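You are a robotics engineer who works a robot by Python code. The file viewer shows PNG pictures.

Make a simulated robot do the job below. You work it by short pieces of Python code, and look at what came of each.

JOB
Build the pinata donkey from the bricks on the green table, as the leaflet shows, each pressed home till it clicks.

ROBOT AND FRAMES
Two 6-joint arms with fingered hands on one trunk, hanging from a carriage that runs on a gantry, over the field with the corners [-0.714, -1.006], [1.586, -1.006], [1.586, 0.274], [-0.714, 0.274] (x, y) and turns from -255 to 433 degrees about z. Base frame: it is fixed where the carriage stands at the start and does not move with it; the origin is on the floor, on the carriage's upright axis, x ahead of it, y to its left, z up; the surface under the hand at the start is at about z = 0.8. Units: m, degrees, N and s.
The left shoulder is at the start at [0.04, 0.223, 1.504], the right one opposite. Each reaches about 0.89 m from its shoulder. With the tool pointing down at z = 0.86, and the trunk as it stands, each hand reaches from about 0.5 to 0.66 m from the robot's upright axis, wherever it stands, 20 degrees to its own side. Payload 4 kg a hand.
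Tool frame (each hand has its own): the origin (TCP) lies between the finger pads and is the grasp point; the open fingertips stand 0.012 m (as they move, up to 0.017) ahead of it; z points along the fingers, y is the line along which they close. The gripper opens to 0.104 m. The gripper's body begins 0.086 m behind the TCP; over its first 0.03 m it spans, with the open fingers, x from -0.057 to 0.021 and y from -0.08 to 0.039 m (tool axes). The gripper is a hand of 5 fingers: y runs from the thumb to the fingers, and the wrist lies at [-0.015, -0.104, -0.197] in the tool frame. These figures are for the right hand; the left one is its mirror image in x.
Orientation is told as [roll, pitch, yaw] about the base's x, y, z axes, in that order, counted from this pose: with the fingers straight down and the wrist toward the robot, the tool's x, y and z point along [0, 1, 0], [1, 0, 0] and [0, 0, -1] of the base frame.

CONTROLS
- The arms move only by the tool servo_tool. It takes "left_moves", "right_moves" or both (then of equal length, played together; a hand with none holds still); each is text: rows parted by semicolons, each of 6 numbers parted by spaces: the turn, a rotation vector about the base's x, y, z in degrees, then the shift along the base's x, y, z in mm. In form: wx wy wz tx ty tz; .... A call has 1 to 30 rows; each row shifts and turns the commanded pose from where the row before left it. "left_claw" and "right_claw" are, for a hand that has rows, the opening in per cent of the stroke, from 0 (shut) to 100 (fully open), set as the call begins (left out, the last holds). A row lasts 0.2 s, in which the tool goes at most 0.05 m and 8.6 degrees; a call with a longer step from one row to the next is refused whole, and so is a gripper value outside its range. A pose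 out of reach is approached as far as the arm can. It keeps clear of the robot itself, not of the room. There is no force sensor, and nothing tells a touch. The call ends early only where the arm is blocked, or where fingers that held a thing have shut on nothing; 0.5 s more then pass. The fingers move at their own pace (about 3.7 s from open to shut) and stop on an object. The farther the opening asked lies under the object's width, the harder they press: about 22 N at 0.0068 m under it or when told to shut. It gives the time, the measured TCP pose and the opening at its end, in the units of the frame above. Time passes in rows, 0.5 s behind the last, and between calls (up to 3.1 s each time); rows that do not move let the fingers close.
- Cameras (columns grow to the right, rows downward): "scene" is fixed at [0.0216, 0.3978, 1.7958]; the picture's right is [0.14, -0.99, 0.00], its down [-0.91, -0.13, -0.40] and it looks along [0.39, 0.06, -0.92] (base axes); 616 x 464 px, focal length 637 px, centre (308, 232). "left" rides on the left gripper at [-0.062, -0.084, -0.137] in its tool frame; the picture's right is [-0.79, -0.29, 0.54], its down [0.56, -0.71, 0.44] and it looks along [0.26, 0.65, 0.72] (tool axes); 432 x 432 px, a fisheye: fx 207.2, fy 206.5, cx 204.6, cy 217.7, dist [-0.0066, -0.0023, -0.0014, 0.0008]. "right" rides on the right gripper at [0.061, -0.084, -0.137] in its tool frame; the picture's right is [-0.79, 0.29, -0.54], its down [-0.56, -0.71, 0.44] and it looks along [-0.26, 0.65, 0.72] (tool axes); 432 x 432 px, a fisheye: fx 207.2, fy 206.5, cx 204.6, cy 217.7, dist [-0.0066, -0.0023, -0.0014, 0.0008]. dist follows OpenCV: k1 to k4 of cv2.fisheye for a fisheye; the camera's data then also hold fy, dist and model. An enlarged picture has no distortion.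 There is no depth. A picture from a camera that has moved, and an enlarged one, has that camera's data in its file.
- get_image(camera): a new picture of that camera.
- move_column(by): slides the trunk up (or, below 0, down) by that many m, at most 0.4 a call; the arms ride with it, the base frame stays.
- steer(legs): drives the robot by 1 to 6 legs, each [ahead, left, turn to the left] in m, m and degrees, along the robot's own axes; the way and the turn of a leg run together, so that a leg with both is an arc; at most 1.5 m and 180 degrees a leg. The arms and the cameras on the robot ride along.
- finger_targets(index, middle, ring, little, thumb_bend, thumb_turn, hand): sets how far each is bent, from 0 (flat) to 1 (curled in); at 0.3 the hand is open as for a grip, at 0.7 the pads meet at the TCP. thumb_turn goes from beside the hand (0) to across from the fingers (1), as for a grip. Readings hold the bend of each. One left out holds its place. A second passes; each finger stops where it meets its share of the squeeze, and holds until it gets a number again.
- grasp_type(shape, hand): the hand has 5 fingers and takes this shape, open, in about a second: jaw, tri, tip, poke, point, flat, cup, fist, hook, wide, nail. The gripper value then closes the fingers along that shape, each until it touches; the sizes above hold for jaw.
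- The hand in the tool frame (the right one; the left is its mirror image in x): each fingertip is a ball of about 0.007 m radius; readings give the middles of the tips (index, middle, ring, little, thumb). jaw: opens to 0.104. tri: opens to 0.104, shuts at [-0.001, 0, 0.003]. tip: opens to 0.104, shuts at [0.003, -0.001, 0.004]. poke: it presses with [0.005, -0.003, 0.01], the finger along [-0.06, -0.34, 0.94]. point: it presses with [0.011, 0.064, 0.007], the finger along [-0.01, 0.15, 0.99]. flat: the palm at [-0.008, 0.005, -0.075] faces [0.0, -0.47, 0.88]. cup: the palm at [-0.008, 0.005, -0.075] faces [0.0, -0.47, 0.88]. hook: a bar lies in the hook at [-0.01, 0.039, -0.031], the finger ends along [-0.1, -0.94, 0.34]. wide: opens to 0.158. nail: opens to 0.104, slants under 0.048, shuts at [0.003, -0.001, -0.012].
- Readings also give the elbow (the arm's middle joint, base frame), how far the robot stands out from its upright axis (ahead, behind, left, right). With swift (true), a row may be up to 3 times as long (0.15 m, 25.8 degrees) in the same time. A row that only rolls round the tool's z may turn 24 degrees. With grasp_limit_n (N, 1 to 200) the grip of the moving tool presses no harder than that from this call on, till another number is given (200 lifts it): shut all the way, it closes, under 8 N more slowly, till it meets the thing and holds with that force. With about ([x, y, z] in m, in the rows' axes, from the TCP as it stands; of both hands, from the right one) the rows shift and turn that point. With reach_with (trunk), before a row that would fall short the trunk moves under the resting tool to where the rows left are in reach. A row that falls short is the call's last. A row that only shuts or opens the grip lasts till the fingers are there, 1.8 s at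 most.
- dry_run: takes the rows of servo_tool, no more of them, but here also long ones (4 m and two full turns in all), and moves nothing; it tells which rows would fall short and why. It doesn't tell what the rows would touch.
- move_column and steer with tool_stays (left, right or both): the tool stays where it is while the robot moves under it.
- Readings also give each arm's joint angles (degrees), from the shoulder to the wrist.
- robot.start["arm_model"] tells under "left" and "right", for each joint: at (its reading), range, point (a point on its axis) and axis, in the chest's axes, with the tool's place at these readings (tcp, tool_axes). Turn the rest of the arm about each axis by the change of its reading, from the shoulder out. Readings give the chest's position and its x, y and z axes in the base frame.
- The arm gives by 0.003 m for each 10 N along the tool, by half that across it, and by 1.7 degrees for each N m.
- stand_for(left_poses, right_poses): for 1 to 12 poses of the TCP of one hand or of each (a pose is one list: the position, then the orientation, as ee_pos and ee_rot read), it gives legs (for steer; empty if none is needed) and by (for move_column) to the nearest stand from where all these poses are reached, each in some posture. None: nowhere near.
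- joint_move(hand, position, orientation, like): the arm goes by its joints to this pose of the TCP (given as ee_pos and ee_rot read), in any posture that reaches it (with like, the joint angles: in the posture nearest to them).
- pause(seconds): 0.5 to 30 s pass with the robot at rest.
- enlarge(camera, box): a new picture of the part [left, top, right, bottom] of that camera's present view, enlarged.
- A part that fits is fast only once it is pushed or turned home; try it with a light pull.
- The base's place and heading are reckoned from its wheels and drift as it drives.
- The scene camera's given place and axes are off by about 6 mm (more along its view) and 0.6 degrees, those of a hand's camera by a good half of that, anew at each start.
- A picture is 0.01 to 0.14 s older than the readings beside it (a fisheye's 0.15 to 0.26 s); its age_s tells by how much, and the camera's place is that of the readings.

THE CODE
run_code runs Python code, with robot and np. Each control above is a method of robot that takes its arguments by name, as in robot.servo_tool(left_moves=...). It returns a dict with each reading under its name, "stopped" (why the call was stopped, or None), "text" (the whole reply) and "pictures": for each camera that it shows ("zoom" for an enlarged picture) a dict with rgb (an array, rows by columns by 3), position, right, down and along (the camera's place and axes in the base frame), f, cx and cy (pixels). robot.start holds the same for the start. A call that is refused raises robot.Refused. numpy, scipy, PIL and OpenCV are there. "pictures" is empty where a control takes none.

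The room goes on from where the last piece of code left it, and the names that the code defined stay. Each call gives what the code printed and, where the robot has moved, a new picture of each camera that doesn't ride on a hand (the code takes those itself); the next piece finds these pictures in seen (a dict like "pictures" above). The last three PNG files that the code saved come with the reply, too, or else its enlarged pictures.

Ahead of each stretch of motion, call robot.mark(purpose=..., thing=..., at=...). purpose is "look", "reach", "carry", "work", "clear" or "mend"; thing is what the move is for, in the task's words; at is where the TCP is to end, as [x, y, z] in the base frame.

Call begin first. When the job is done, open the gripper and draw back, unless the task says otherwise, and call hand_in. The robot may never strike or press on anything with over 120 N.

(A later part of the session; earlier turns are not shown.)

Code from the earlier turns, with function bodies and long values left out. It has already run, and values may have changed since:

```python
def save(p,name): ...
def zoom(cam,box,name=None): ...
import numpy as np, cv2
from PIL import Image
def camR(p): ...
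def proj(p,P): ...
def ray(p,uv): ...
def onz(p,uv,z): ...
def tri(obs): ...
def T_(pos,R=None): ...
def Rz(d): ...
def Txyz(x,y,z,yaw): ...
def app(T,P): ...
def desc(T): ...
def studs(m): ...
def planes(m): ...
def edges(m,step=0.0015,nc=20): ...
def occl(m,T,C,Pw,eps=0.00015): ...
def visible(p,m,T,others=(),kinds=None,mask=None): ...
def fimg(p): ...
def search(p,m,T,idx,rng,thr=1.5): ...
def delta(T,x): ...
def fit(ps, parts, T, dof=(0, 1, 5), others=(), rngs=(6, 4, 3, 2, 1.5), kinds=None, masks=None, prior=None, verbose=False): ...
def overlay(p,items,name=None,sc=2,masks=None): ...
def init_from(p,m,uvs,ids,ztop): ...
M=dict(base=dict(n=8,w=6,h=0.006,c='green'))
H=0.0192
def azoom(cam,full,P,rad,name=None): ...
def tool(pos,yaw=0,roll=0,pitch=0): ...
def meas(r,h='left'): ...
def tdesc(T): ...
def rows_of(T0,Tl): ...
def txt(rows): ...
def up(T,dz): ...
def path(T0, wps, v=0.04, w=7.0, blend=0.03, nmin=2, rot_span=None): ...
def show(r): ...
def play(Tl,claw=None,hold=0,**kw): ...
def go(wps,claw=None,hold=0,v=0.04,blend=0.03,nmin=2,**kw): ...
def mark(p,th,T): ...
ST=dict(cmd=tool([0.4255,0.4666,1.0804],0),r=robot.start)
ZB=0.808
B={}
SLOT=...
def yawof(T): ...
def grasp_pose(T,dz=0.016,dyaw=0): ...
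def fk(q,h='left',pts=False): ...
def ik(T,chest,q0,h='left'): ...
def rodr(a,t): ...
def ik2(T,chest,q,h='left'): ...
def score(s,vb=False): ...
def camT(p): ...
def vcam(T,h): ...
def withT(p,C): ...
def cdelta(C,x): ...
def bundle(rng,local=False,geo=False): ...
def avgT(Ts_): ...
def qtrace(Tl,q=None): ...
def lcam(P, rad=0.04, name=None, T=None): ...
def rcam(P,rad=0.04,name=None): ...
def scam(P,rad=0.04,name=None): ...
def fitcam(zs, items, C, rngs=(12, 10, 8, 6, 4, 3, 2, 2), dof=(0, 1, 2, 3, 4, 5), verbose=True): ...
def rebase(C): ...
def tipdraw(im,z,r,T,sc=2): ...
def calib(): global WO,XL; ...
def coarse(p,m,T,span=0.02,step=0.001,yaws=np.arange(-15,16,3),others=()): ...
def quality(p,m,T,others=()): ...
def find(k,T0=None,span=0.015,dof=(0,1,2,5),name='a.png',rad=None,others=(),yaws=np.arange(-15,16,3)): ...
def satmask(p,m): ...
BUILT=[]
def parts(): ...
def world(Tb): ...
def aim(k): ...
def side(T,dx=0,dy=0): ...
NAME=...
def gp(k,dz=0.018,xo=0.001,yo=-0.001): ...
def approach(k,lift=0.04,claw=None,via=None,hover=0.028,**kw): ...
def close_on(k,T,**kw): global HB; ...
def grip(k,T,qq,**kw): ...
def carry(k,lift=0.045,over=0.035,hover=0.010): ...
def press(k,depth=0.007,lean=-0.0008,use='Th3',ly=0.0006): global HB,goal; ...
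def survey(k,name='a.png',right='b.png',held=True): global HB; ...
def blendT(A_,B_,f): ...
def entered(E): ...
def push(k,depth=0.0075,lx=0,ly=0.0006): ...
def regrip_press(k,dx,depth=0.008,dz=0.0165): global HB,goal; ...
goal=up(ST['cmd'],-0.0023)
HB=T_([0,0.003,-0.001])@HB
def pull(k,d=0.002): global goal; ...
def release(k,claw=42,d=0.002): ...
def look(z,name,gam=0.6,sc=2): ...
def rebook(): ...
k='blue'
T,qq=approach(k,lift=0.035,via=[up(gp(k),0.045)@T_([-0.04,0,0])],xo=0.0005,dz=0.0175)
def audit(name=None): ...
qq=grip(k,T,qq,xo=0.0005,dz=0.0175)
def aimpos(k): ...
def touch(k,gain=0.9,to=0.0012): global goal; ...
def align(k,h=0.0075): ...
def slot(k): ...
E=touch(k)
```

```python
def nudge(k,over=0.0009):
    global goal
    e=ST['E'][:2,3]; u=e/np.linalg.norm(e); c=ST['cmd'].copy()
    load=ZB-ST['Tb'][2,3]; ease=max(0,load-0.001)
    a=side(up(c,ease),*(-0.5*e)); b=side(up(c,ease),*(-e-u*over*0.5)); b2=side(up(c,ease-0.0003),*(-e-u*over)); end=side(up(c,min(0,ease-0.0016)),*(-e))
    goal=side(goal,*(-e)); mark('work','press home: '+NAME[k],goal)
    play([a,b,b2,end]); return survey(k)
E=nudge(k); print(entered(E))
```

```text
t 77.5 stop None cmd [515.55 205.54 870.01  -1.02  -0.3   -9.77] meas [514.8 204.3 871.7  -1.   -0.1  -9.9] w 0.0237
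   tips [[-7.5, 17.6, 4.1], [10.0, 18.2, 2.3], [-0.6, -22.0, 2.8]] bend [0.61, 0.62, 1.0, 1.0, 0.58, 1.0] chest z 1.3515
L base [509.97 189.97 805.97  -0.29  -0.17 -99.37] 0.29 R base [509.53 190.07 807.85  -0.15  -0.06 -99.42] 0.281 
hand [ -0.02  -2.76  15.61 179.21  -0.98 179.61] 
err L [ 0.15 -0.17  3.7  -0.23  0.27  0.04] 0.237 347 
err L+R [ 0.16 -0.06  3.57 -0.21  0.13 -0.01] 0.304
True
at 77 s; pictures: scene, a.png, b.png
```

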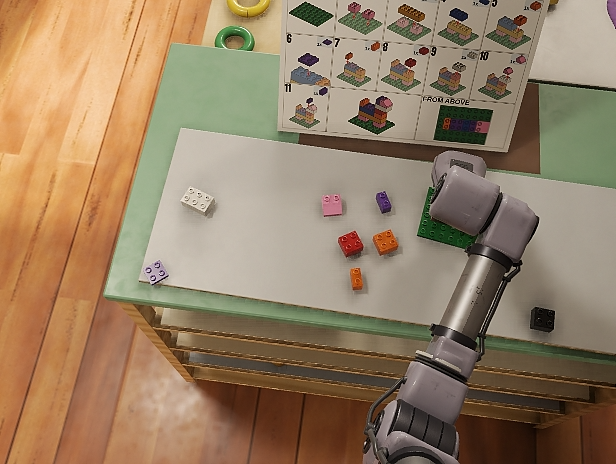

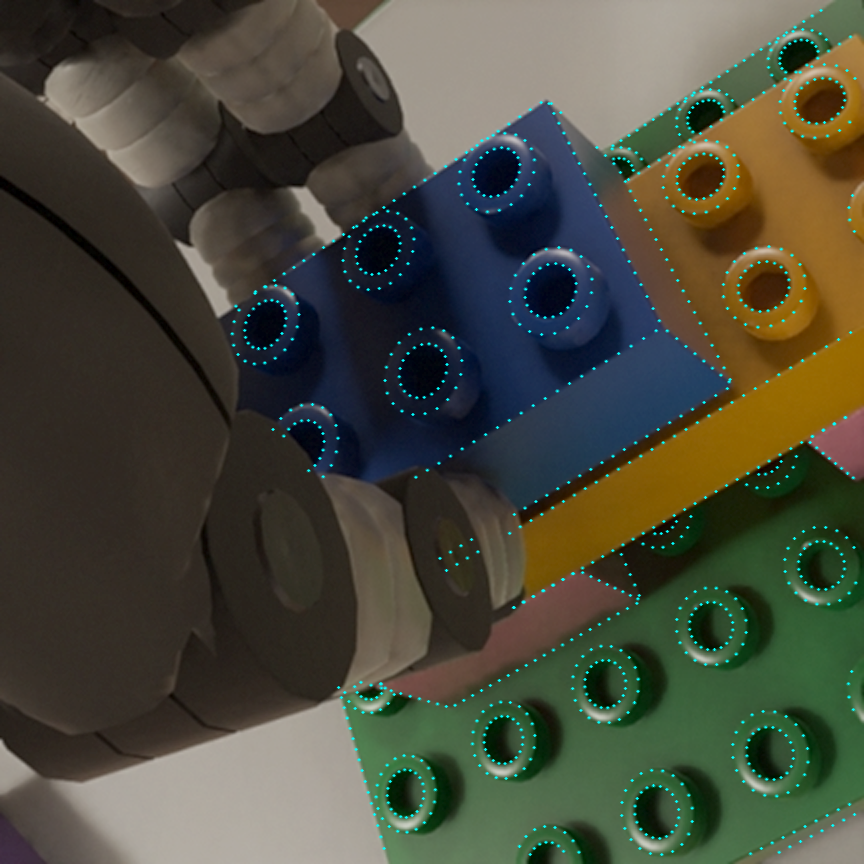

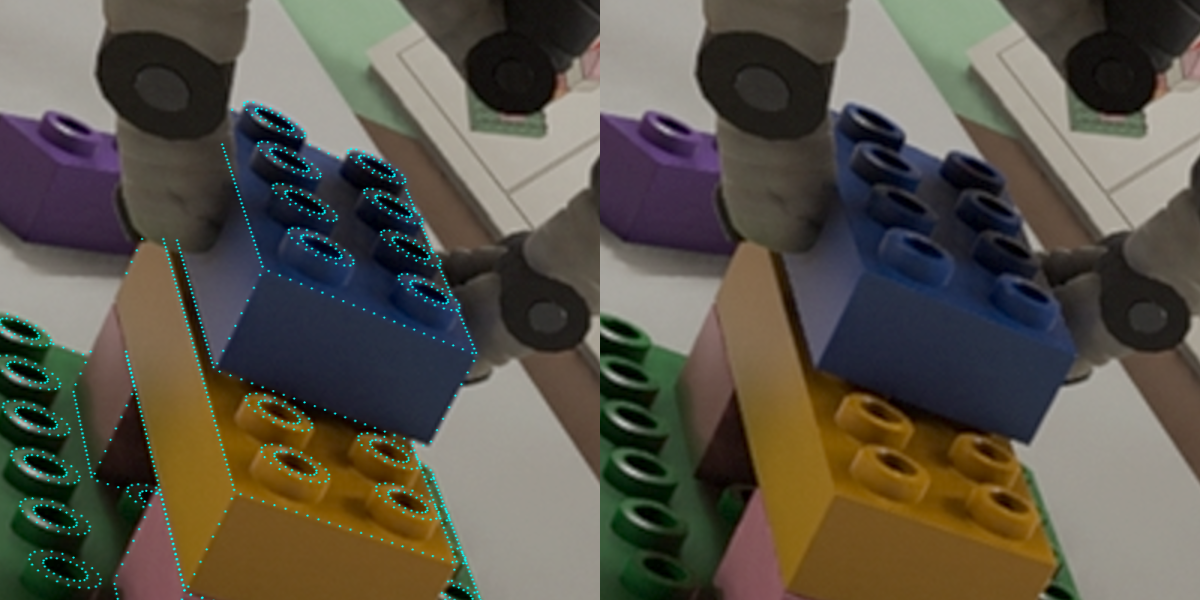

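```python
E=push(k,0.012,0,0.0015)
```

```text
t 79.0 stop None cmd [517.03 205.29 857.11  -1.02  -0.3   -9.77] meas [517.1 203.4 865.2  -1.   -0.2  -9.8] w 0.0256
   tips [[-6.9, 15.5, 2.7], [9.9, 16.5, 2.0], [0.9, -25.0, 2.4]] bend [0.64, 0.65, 1.0, 1.0, 0.57, 1.0] chest z 1.3515
L base [508.1  190.28 797.38  -0.61  -0.24 -99.45] 0.306 R base [509.21 189.43 808.04  -0.17  -0.1  -99.44] 0.267 
hand [ -0.    -5.72  12.28 178.25  -0.72 179.73] 
err L [ 0.09 -0.03  2.71 -0.81  0.14  0.02] 0.236 341 
err L+R [ 0.12  0.08  2.59 -0.84 -0.06 -0.05] 0.382
at 79 s; pictures: scene, a.png, b.png
```

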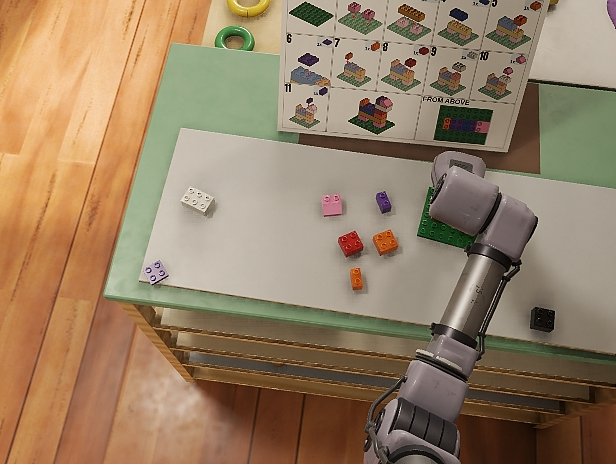

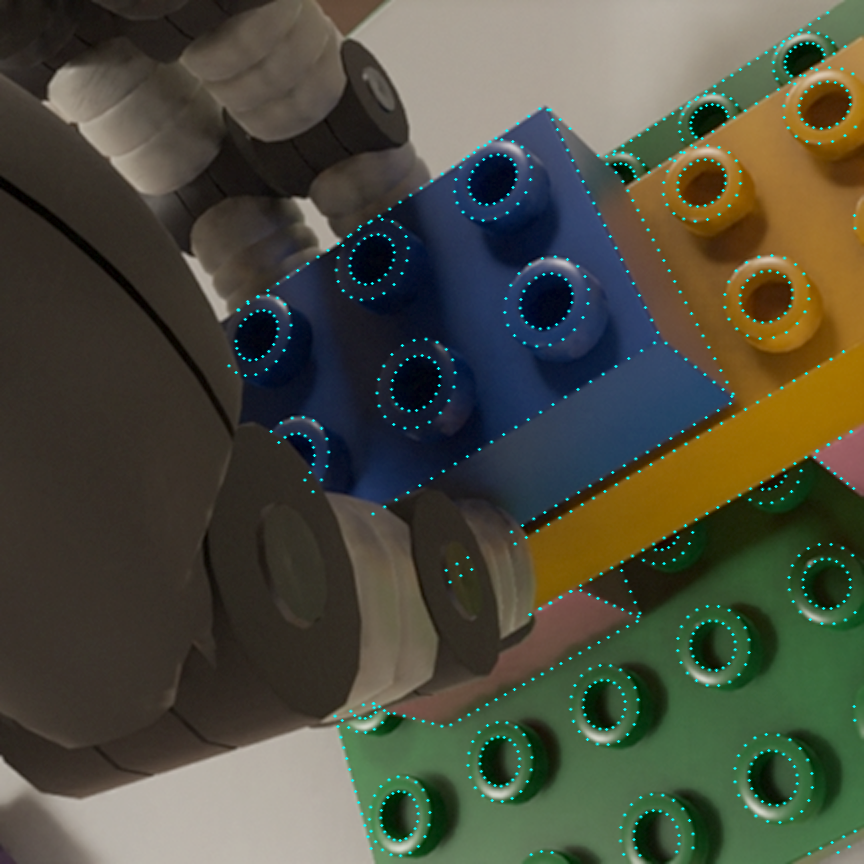

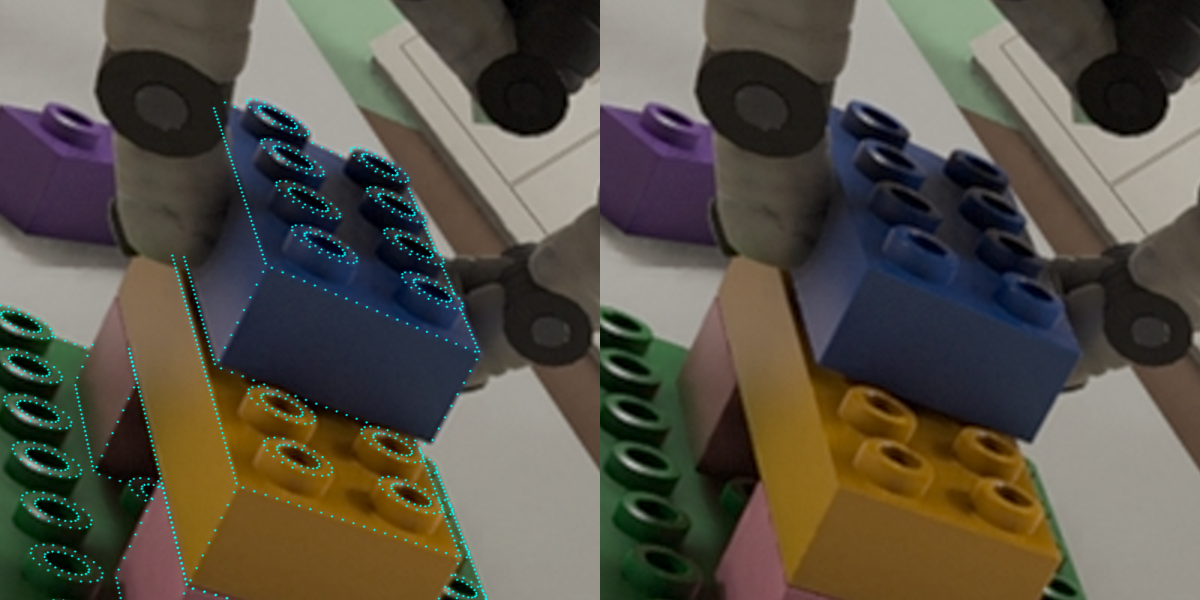

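```python
def to_top(k,dx=0,claw0=38):
    global top
    load=ZB-ST['Tb'][2,3]; neutral=side(up(ST['cmd'],load+0.0005),0,-0.001)
    Tk=B['base']@slot(k); hz=M[k]['h']+0.0044+ST['E'][2,3]
    top=grasp_pose(Tk@T_([dx,0,0]),hz+0.0105)@T_([-0.001,0,0]); top[:3,3]+=[0.0005,0.0003,0]
    mark('work','press home: '+NAME[k],top)
    play([blendT(ST['cmd'],neutral,0.6),neutral,neutral,neutral]+path(neutral,[up(top,0.007)],v=0.01),claw=claw0)
    play([],claw=0,hold=1)
def survey_free(k,E0):
    global HB
    dz=ST['cmd'][2,3]-(ST['r']['left_ee_pos'][2]+0.0005)
    HB=np.linalg.inv(ST['cmd'])@up(B['base'],dz)@slot(k)@E0; return survey(k)
to_top(k)
E=survey_free(k,E); print(ST['r']['left_fingertips'])
```

```text
t 81.3 stop None cmd [512.38 204.75 896.59   0.     0.    -9.42] meas [510.9 203.3 897.3   0.    0.   -9.4] w 0.0399
   tips [[-8.2, 26.4, 4.3], [10.0, 26.8, 3.1], [-0.4, -27.3, 3.6]] bend [0.55, 0.55, 0.95, 0.96, 0.55, 1.0] chest z 1.3514
t 83.4 stop None cmd [512.38 204.75 896.59   0.     0.    -9.42] meas [510.8 203.2 897.2   0.    0.   -9.4] w 0.0002
   tips [[-6.5, 3.6, 4.5], [10.1, 1.4, 2.8], [0.0, -5.2, 2.2]] bend [0.7, 0.72, 0.96, 0.97, 0.7, 1.0] chest z 1.3514
L base [507.5  190.58 806.83  -0.44  -0.1  -99.13] 0.318 R base [507.04 190.   808.    -0.2   -0.09 -99.05] 0.285 
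hand [  1.12  -2.17  43.53 178.65   2.6  179.72] 
err L [ 0.16 -0.07  1.37 -0.89 -2.45 -0.04] 0.21 397 
err L+R [ 0.18 -0.05  1.36 -0.91 -2.51 -0.03] 0.331
[[-0.0065, 0.0036, 0.0045], [0.0101, 0.0014, 0.0028], [0.0258, -0.0073, -0.056], [0.0427, -0.0101, -0.0629], [0.0, -0.0052, 0.0022]]
at 83 s; pictures: scene, a.png, b.png
```

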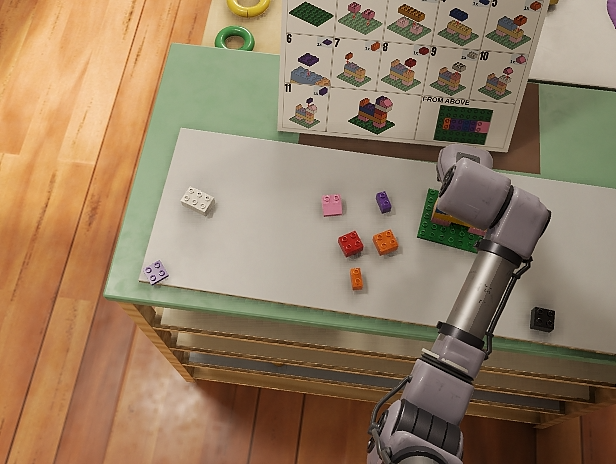

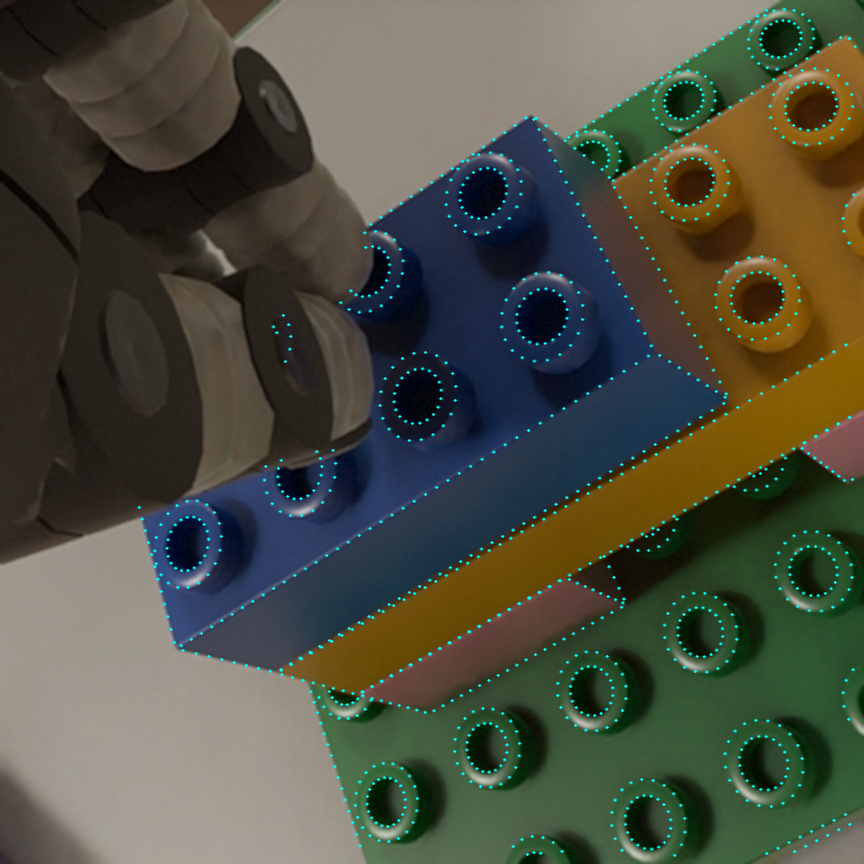

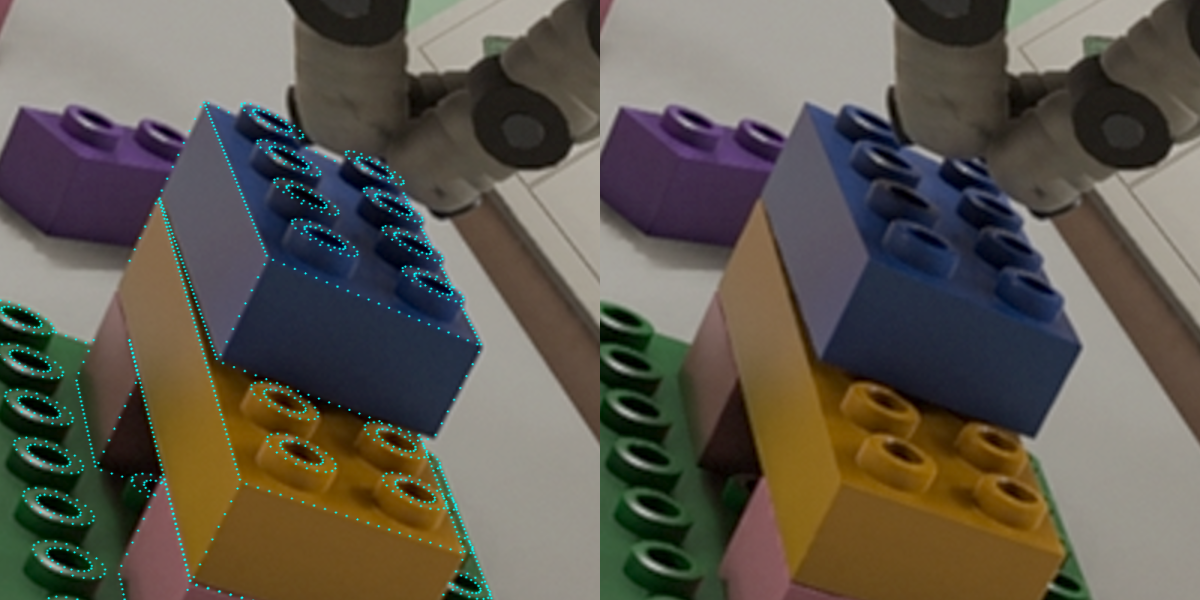

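```python
top=side(up(ST['cmd'],-0.0108),0.014,-0.002)
mark('work','press home: '+NAME[k],top)
c=ST['cmd'].copy()
play([blendT(c,up(top,0.009),0.4),blendT(c,up(top,0.008),0.85),up(top,0.005),up(top,0.002),up(top,-0.001),up(top,-0.004),up(top,-0.007),up(top,-0.009)])
E=survey_free(k,E)
```

```text
t 85.5 stop None cmd [508.2  191.24 876.79   0.     0.    -9.42] meas [511.4 187.9 888.5  -0.5  -0.6  -9.5] w 0.0002
   tips [[-6.1, 2.0, 3.0], [10.1, -1.2, 1.6], [1.2, -4.1, 2.2]] bend [0.71, 0.72, 1.0, 1.0, 0.72, 1.0] chest z 1.3513
L base [501.97 192.74 796.77  -1.18   0.21 -99.17] 0.293 R base [505.38 190.08 807.66  -0.27  -0.1  -99.07] 0.286 
hand [  16.78    0.44   37.56  179.41   -0.05 -179.88] 
err L [-0.45  6.22 -2.41  0.96 -0.27 -0.08] 0.323 136 
err L+R [-0.44  5.93 -2.37  0.59 -0.15 -0.37] 0.432
at 86 s; pictures: scene, a.png, b.png
```

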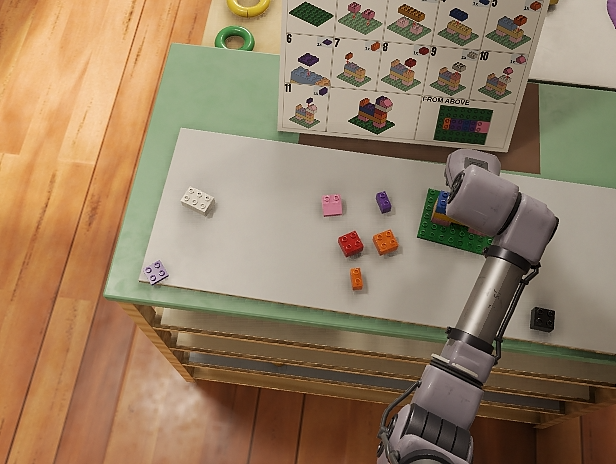

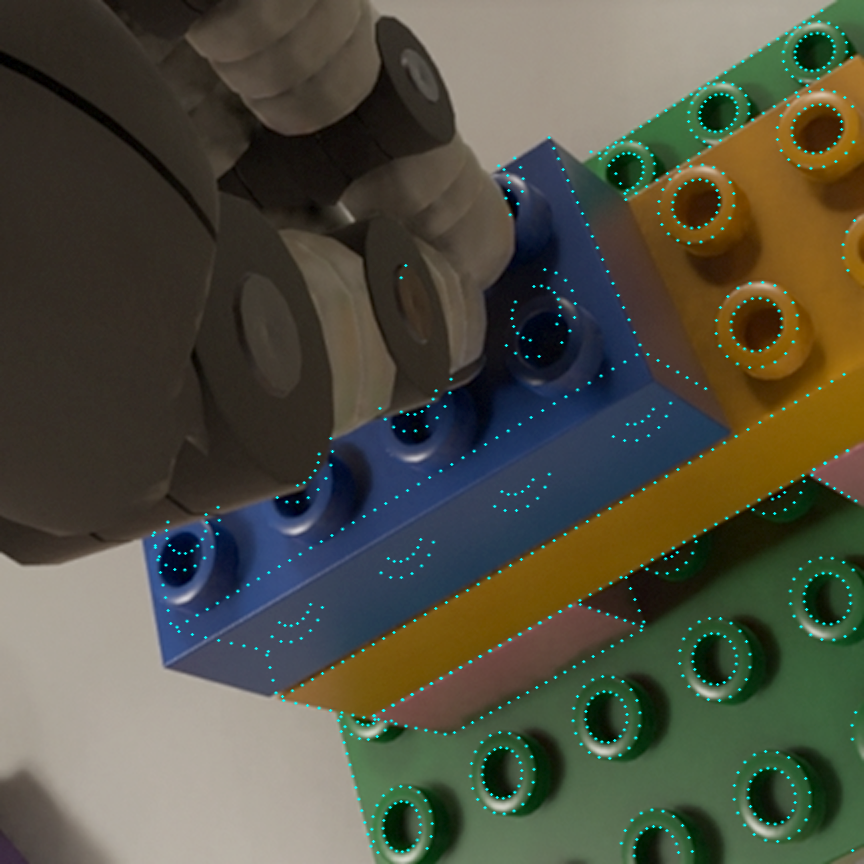

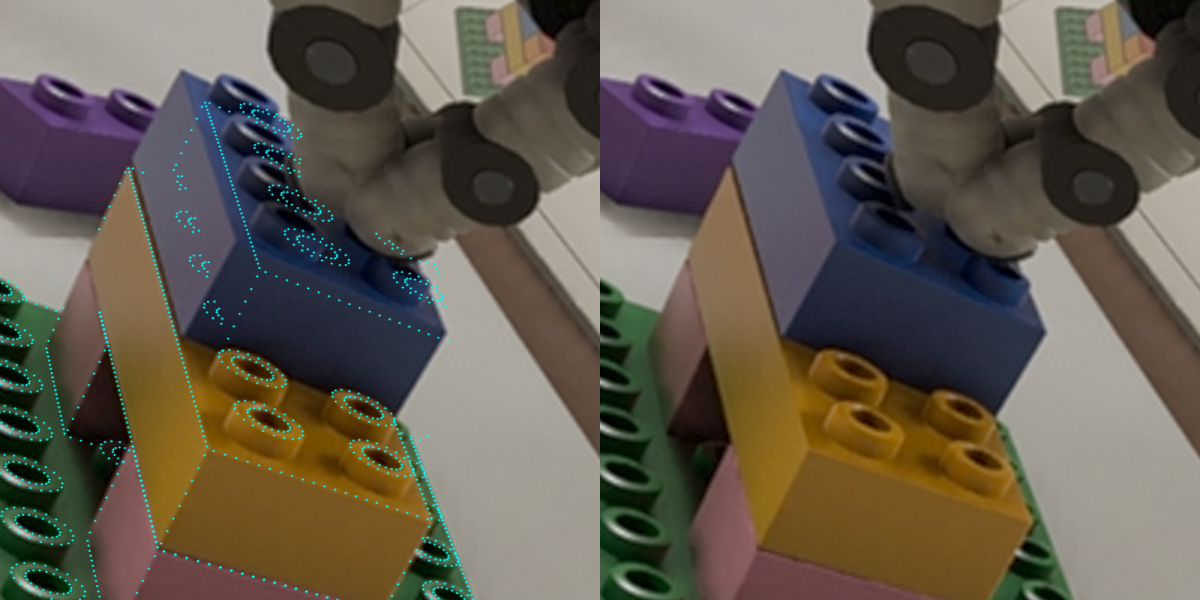

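```python
E=survey(k,held=False)
look(rcam(app(B['base']@slot(k),[0.02,-0.01,-0.005]),0.01),'c.png',sc=3)
```

```text
L base [501.99 192.75 796.8   -1.21   0.19 -99.19] 0.292 R base [505.46 190.59 807.54  -0.28  -0.09 -99.04] 0.275 
hand [  16.78    0.44   37.56  179.41   -0.05 -179.88] 
err L [-0.05 -0.01  0.26 -2.48  0.52  0.04] 0.203 315 
err L+R [ 0.16 -0.11  0.53 -2.45  0.29 -0.03] 0.335
at 86 s; pictures: a.png, b.png, c.png
```

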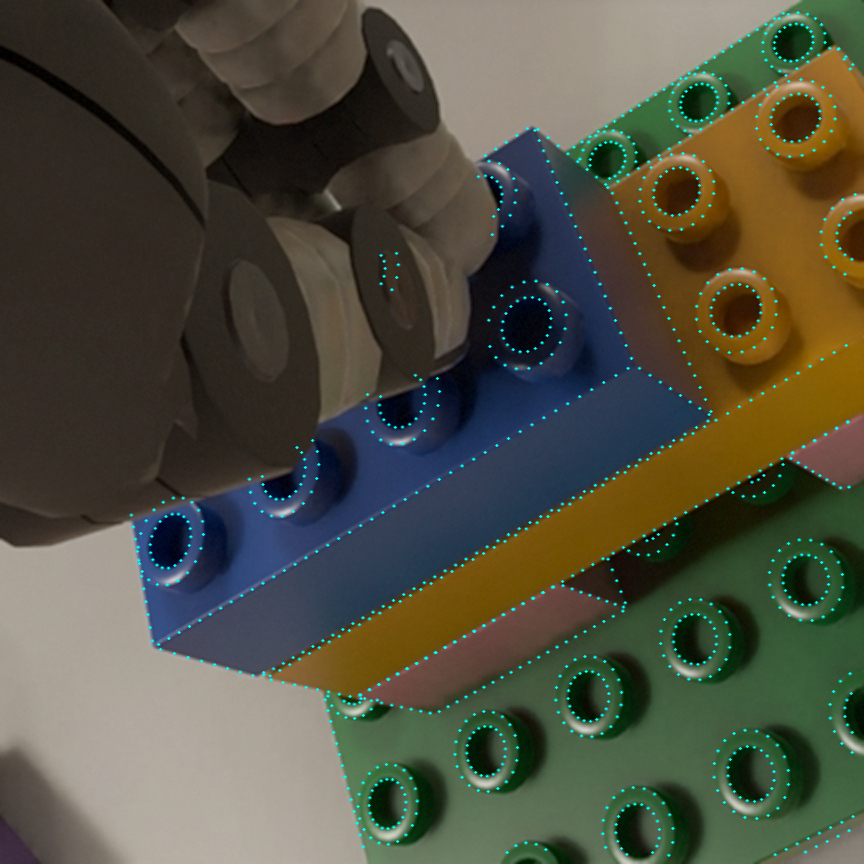

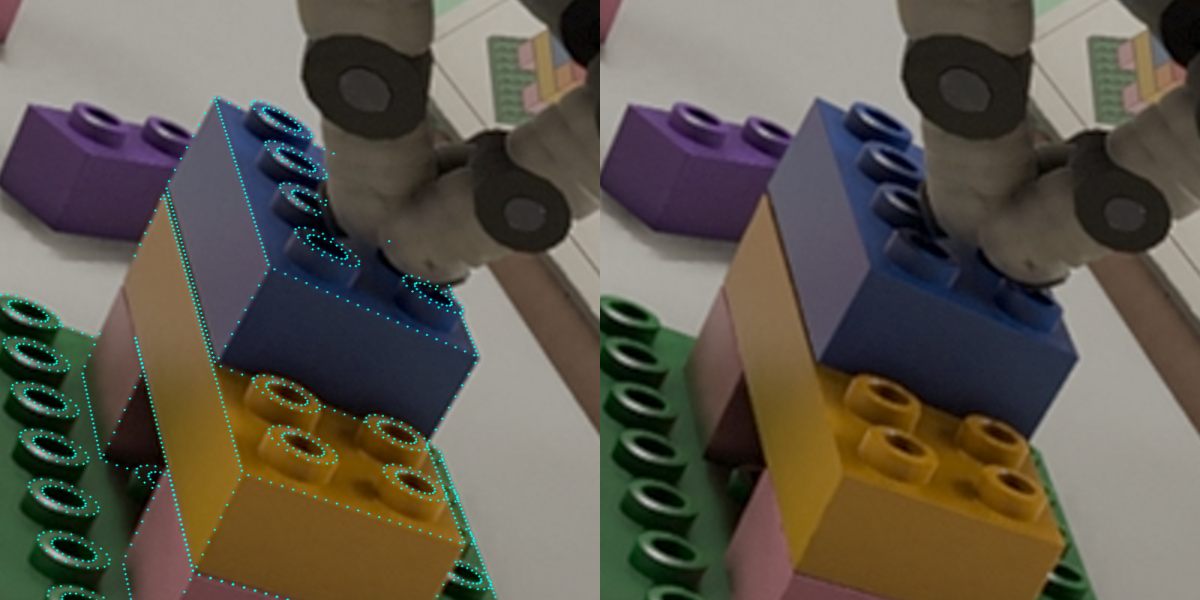

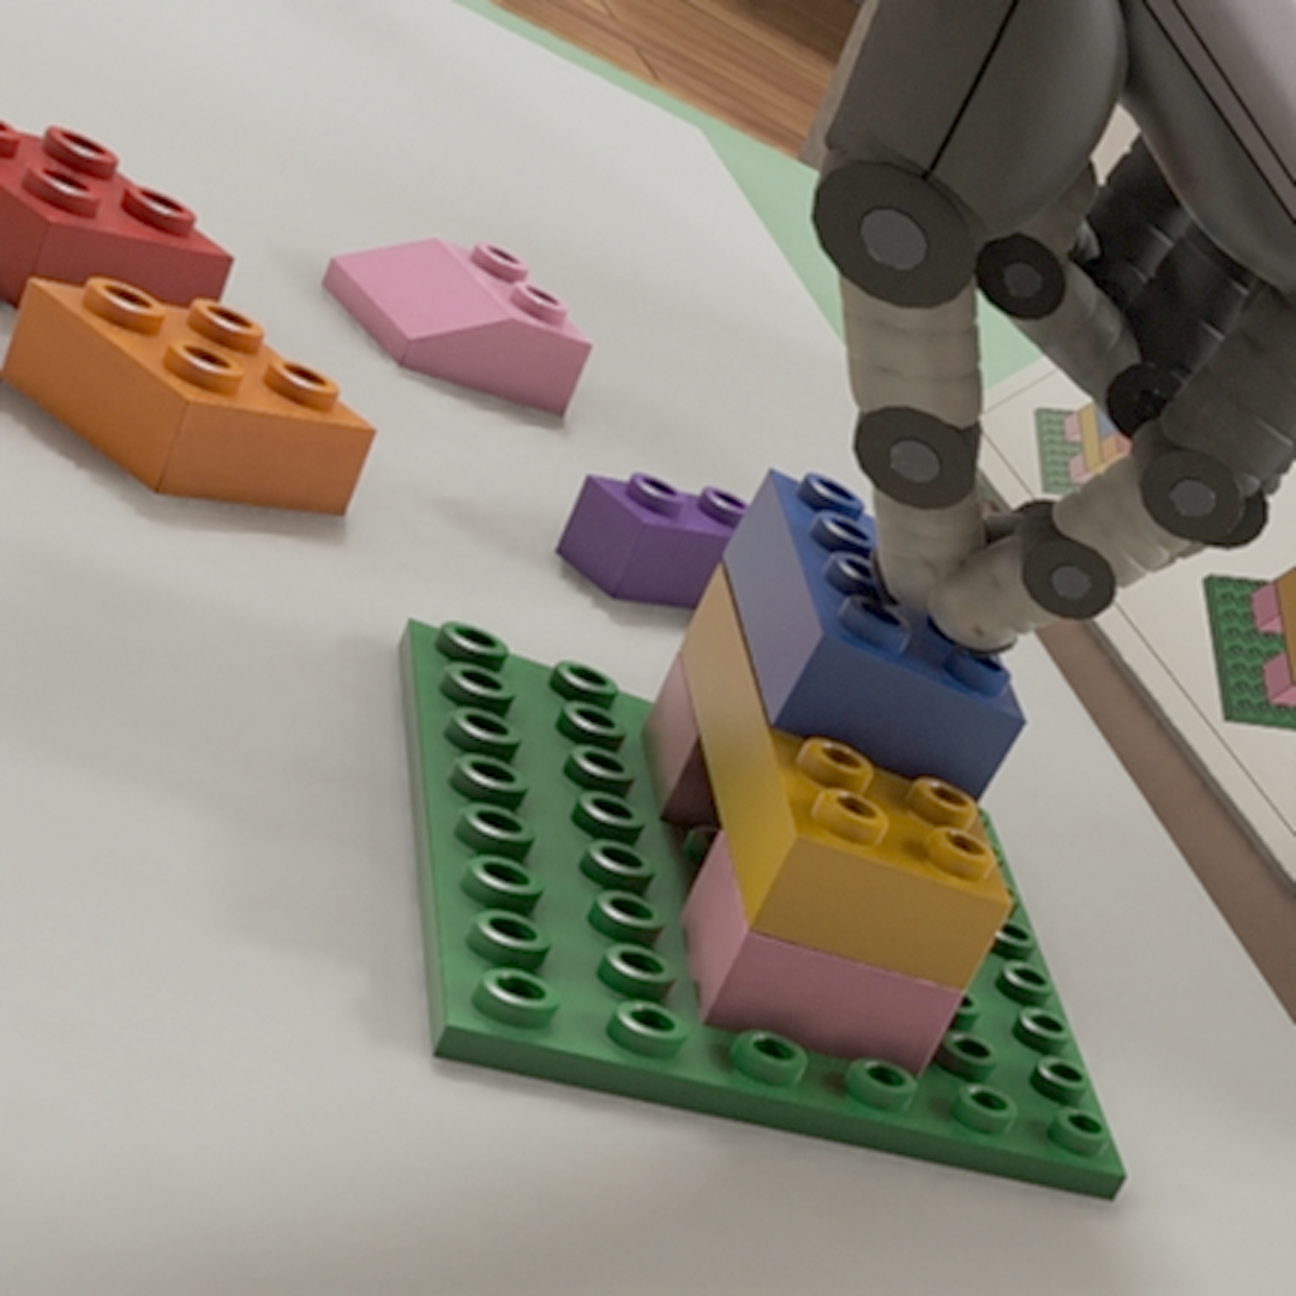

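```python
c=ST['cmd'].copy(); Tk=B['base']@slot(k)
top=grasp_pose(Tk,0.0)@T_([-0.0015,-0.0095,0]); top[:3,:3]=c[:3,:3]; top[2,3]=0.8875; top[:2,3]+=[0.0005,0.0005]; print(tdesc(top))
mark('work','press home: '+NAME[k],top)
a=c.copy(); a[2,3]=0.8925
play([blendT(c,a,0.45),blendT(c,a,0.9),blendT(a,up(top,0.006),0.3),blendT(a,up(top,0.006),0.8),up(top,0.004),up(top,0.001),up(top,-0.002),side(up(top,-0.005),0,-0.0005),side(up(top,-0.008),0,-0.001),side(up(top,-0.011),0,-0.0015)])
E=survey(k,held=False)
look(rcam(app(B['base']@slot(k),[0.02,-0.01,-0.005]),0.01),'c.png',sc=3)
```

```text
[498.78 206.34 887.5    0.     0.    -9.42]
t 88.0 stop None cmd [497.3  206.58 876.5    0.     0.    -9.42] meas [500.  205.3 888.7  -0.2  -0.8  -9.2] w 0.0002
   tips [[-6.1, 2.0, 3.0], [11.0, 0.5, 3.2], [0.9, -6.9, 1.9]] bend [0.71, 0.72, 0.99, 1.0, 0.69, 1.0] chest z 1.3513
L base [502.22 190.89 796.46  -0.9    0.07 -99.25] 0.272 R base [505.94 190.85 807.06  -0.1   -0.05 -99.04] 0.26 
hand [  16.78    0.44   37.56  179.41   -0.05 -179.88] 
err L [-0.04  0.09 -0.09  0.29  0.66  0.11] 0.288 241 
err L+R [ 0.04 -0.01  0.03  0.15  0.52  0.06] 0.384
at 88 s; pictures: scene, a.png, b.png, c.png
```

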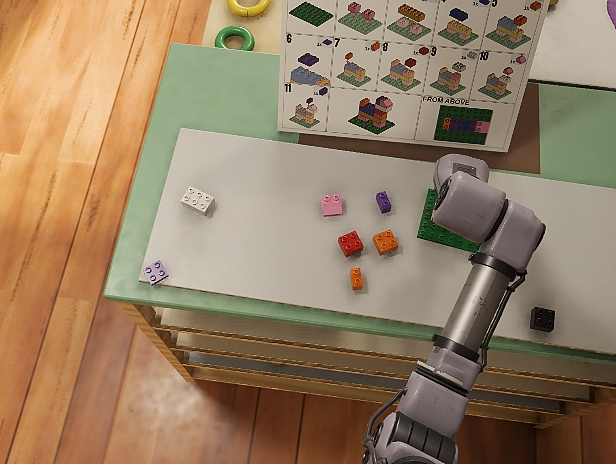

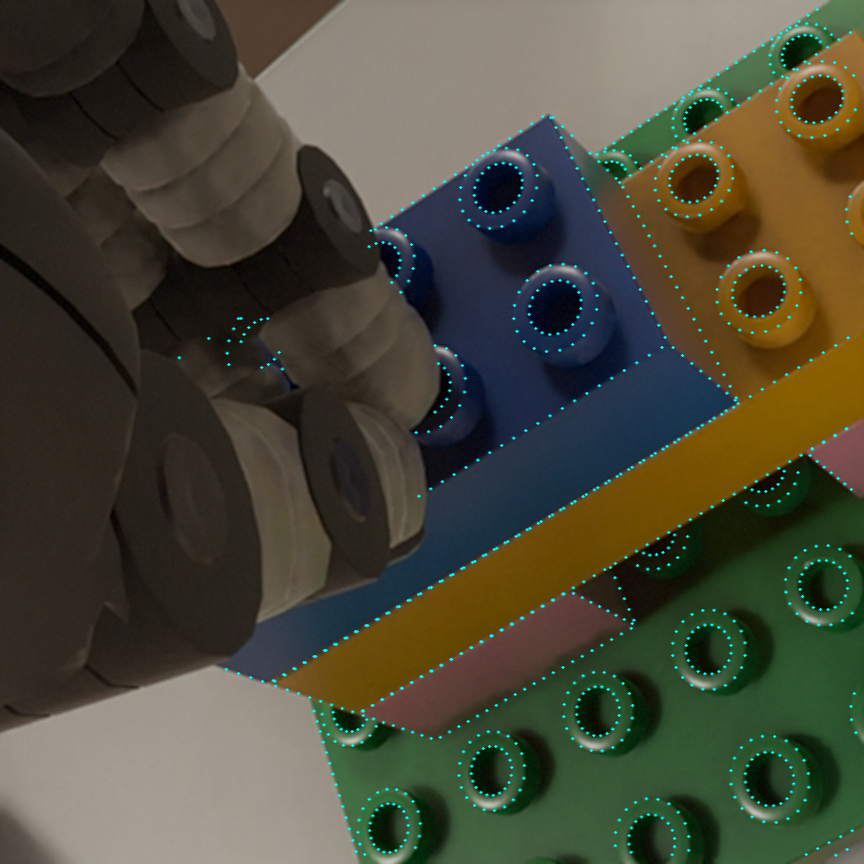

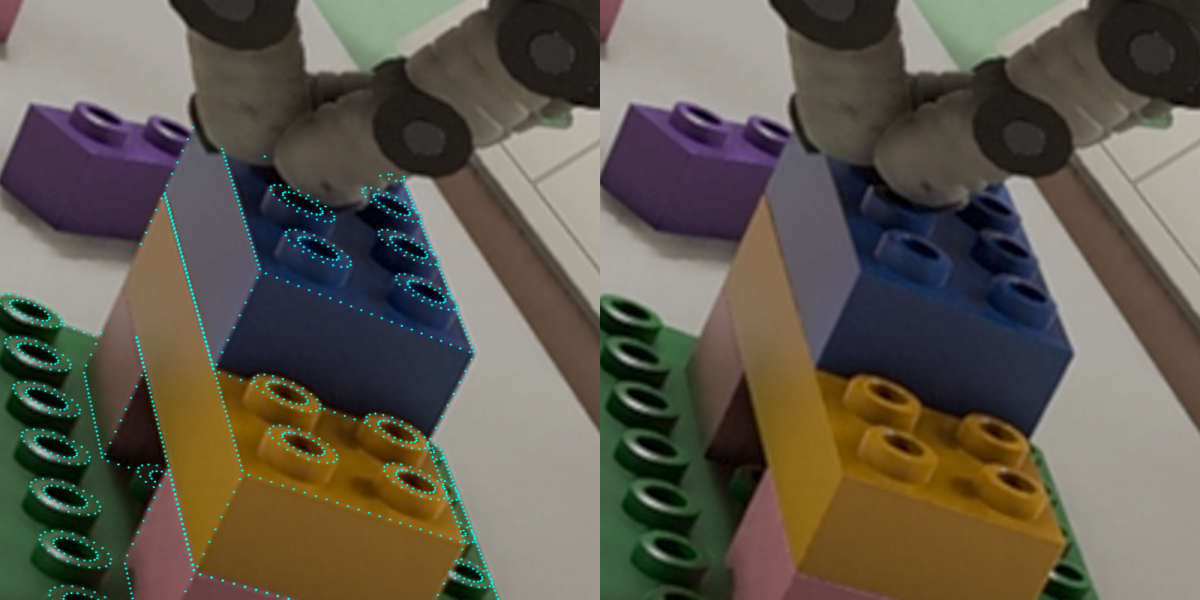

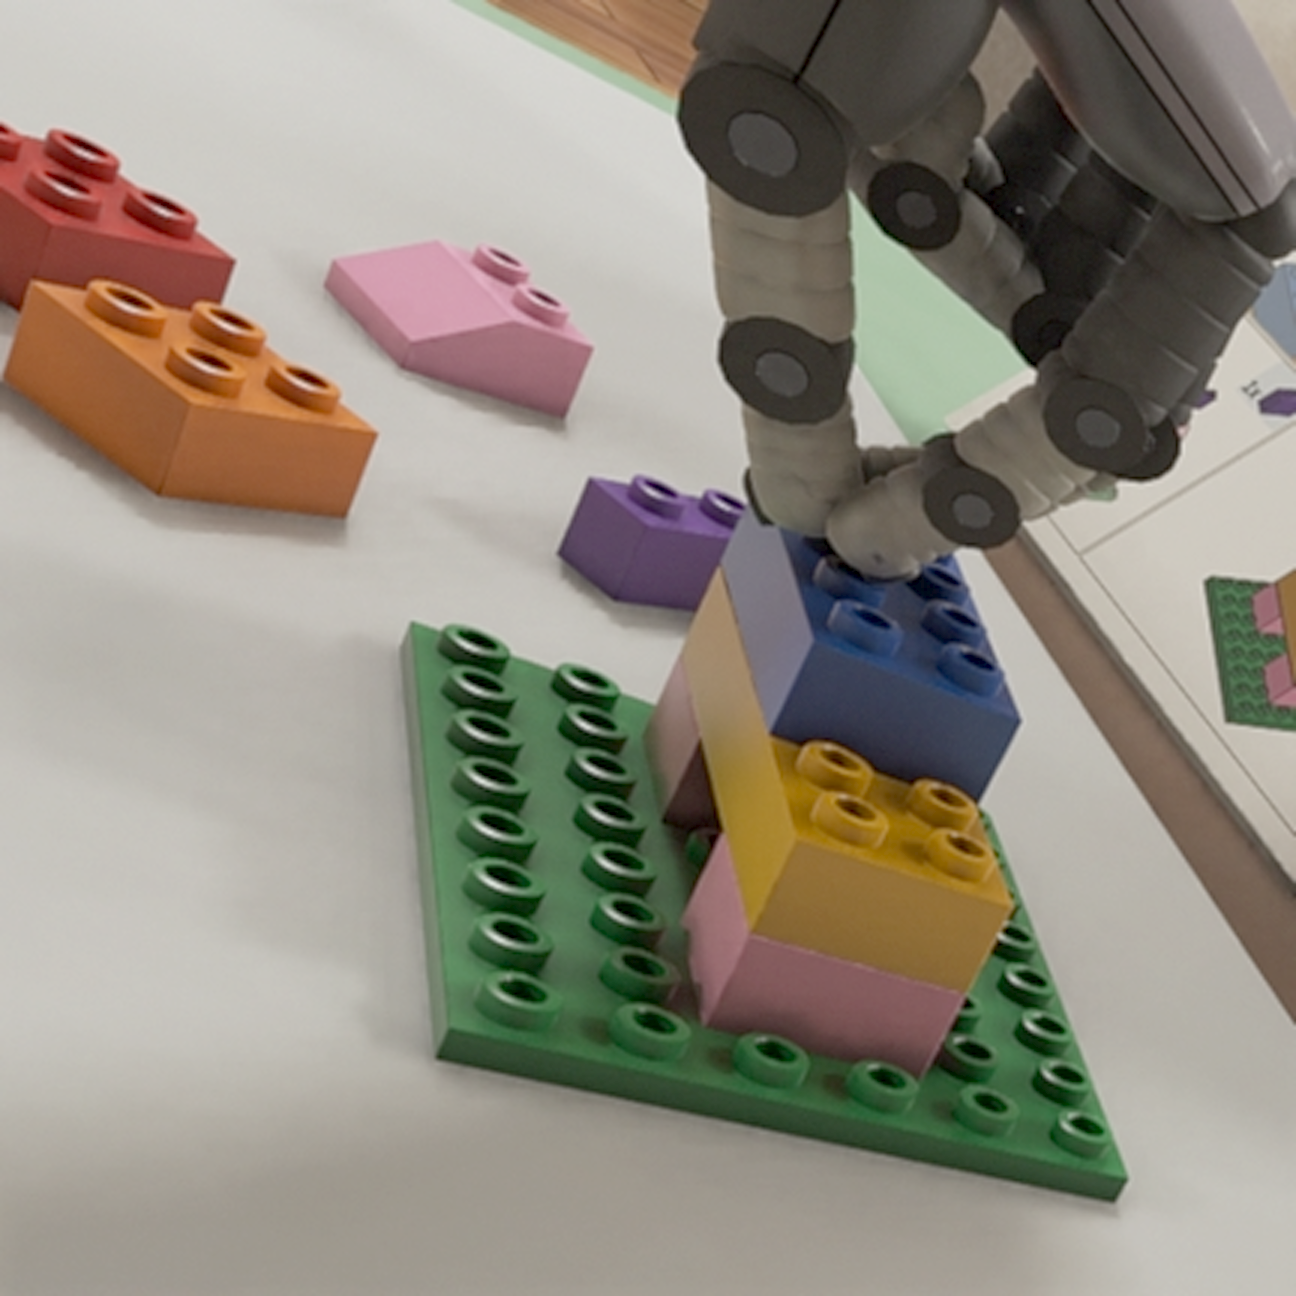

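```python
BUILT.append('blue')
mark('clear',NAME[k],up(top,0.008))
play([side(up(top,-0.006),0,-0.0008),up(top,0.0),up(top,0.008)])
k='orange'
T,qq=approach(k,lift=0.006,claw=42,via=[up(gp(k),0.055)@T_([-0.015,0.005,0])],xo=0.001,dz=0.0175)
zz=audit('b.png')
qq=grip(k,T,qq,xo=0.001,dz=0.0175)
```

```text
t 89.1 stop None cmd [498.78 206.34 895.5    0.     0.    -9.42] meas [496.2 205.7 898.   -0.1   0.1  -9.5] w 0.0002
   tips [[-6.0, 5.8, 3.4], [10.3, 2.5, 3.2], [0.9, -6.9, 1.9]] bend [0.7, 0.71, 0.99, 1.0, 0.68, 1.0] chest z 1.3526
t 91.4 stop None cmd [451.29 313.21 853.5    0.     0.    29.02] meas [451.3 311.7 854.5  -0.1   0.   28.7] w 0.0432
   tips [[-7.6, 29.6, 4.2], [9.3, 29.4, 4.5], [-0.3, -28.8, 2.9]] bend [0.53, 0.53, 0.95, 0.96, 0.53, 1.0] chest z 1.3527
orange [450.4  314.14 806.14   0.     0.   -60.73] shift [ 0.5  0.5 -1.9] q 0.83 med 0.288 sd [0.032 0.058 0.104 0.056]
base [505.05 190.76 808.87   0.     0.   -99.05] 0.43
base [505.52 190.59 807.95   0.     0.   -99.11] 0.459
   pinkA [-0.24  0.27  1.72  3.01  0.26  0.31] 64 [0.061 0.03  0.18  0.101 0.265 0.113]
   pinkB [-0.21  0.62 -0.27  0.37 -0.78 -0.5 ] 80 [0.048 0.063 0.068 0.198 0.153 0.165]
   yellow [-0.09  0.1   0.12 -0.12  0.17 -0.14] 564 [0.094 0.06  0.106 0.155 0.209 0.101]
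   blue [-0.1   0.13 -0.16  0.15  0.34 -0.05] 849 [0.099 0.049 0.055 0.119 0.24  0.104]
t 92.4 stop None cmd [451.54 313.25 824.57   0.     0.    29.27] meas [450.6 310.9 825.4  -0.    0.1  29.4] w 0.0432
   tips [[-7.6, 29.6, 4.2], [9.3, 29.4, 4.5], [-0.3, -28.8, 2.9]] bend [0.53, 0.53, 0.95, 0.96, 0.53, 1.0] chest z 1.3527
orange [451.27 313.27 805.04   0.     0.   -60.49] shift [ 1.1 -0.4 -2. ] q 0.84 med 0.211 sd [0.02  0.037 0.055 0.038]
t 94.2 stop None cmd [452.63 312.89 822.54   0.     0.    29.27] meas [451.4 310.3 824.2   0.    0.   29.4] w 0.0217
   tips [[-6.6, 17.8, 4.2], [9.8, 18.3, 3.5], [0.8, -23.0, 2.6]] bend [0.62, 0.61, 1.0, 1.0, 0.58, 1.0] chest z 1.3527
orange [448.87 313.74 807.32  -0.09   0.62 -62.4 ] shift [-2.4  0.5  2.3] q 0.69 med 0.239 sd [0.04  0.056 0.08  0.057 0.067 0.059]
in hand [   2.58   -2.86   15.22  179.91   -0.62 -178.33]
at 94 s; pictures: scene, b.png, a.png, c.png
```

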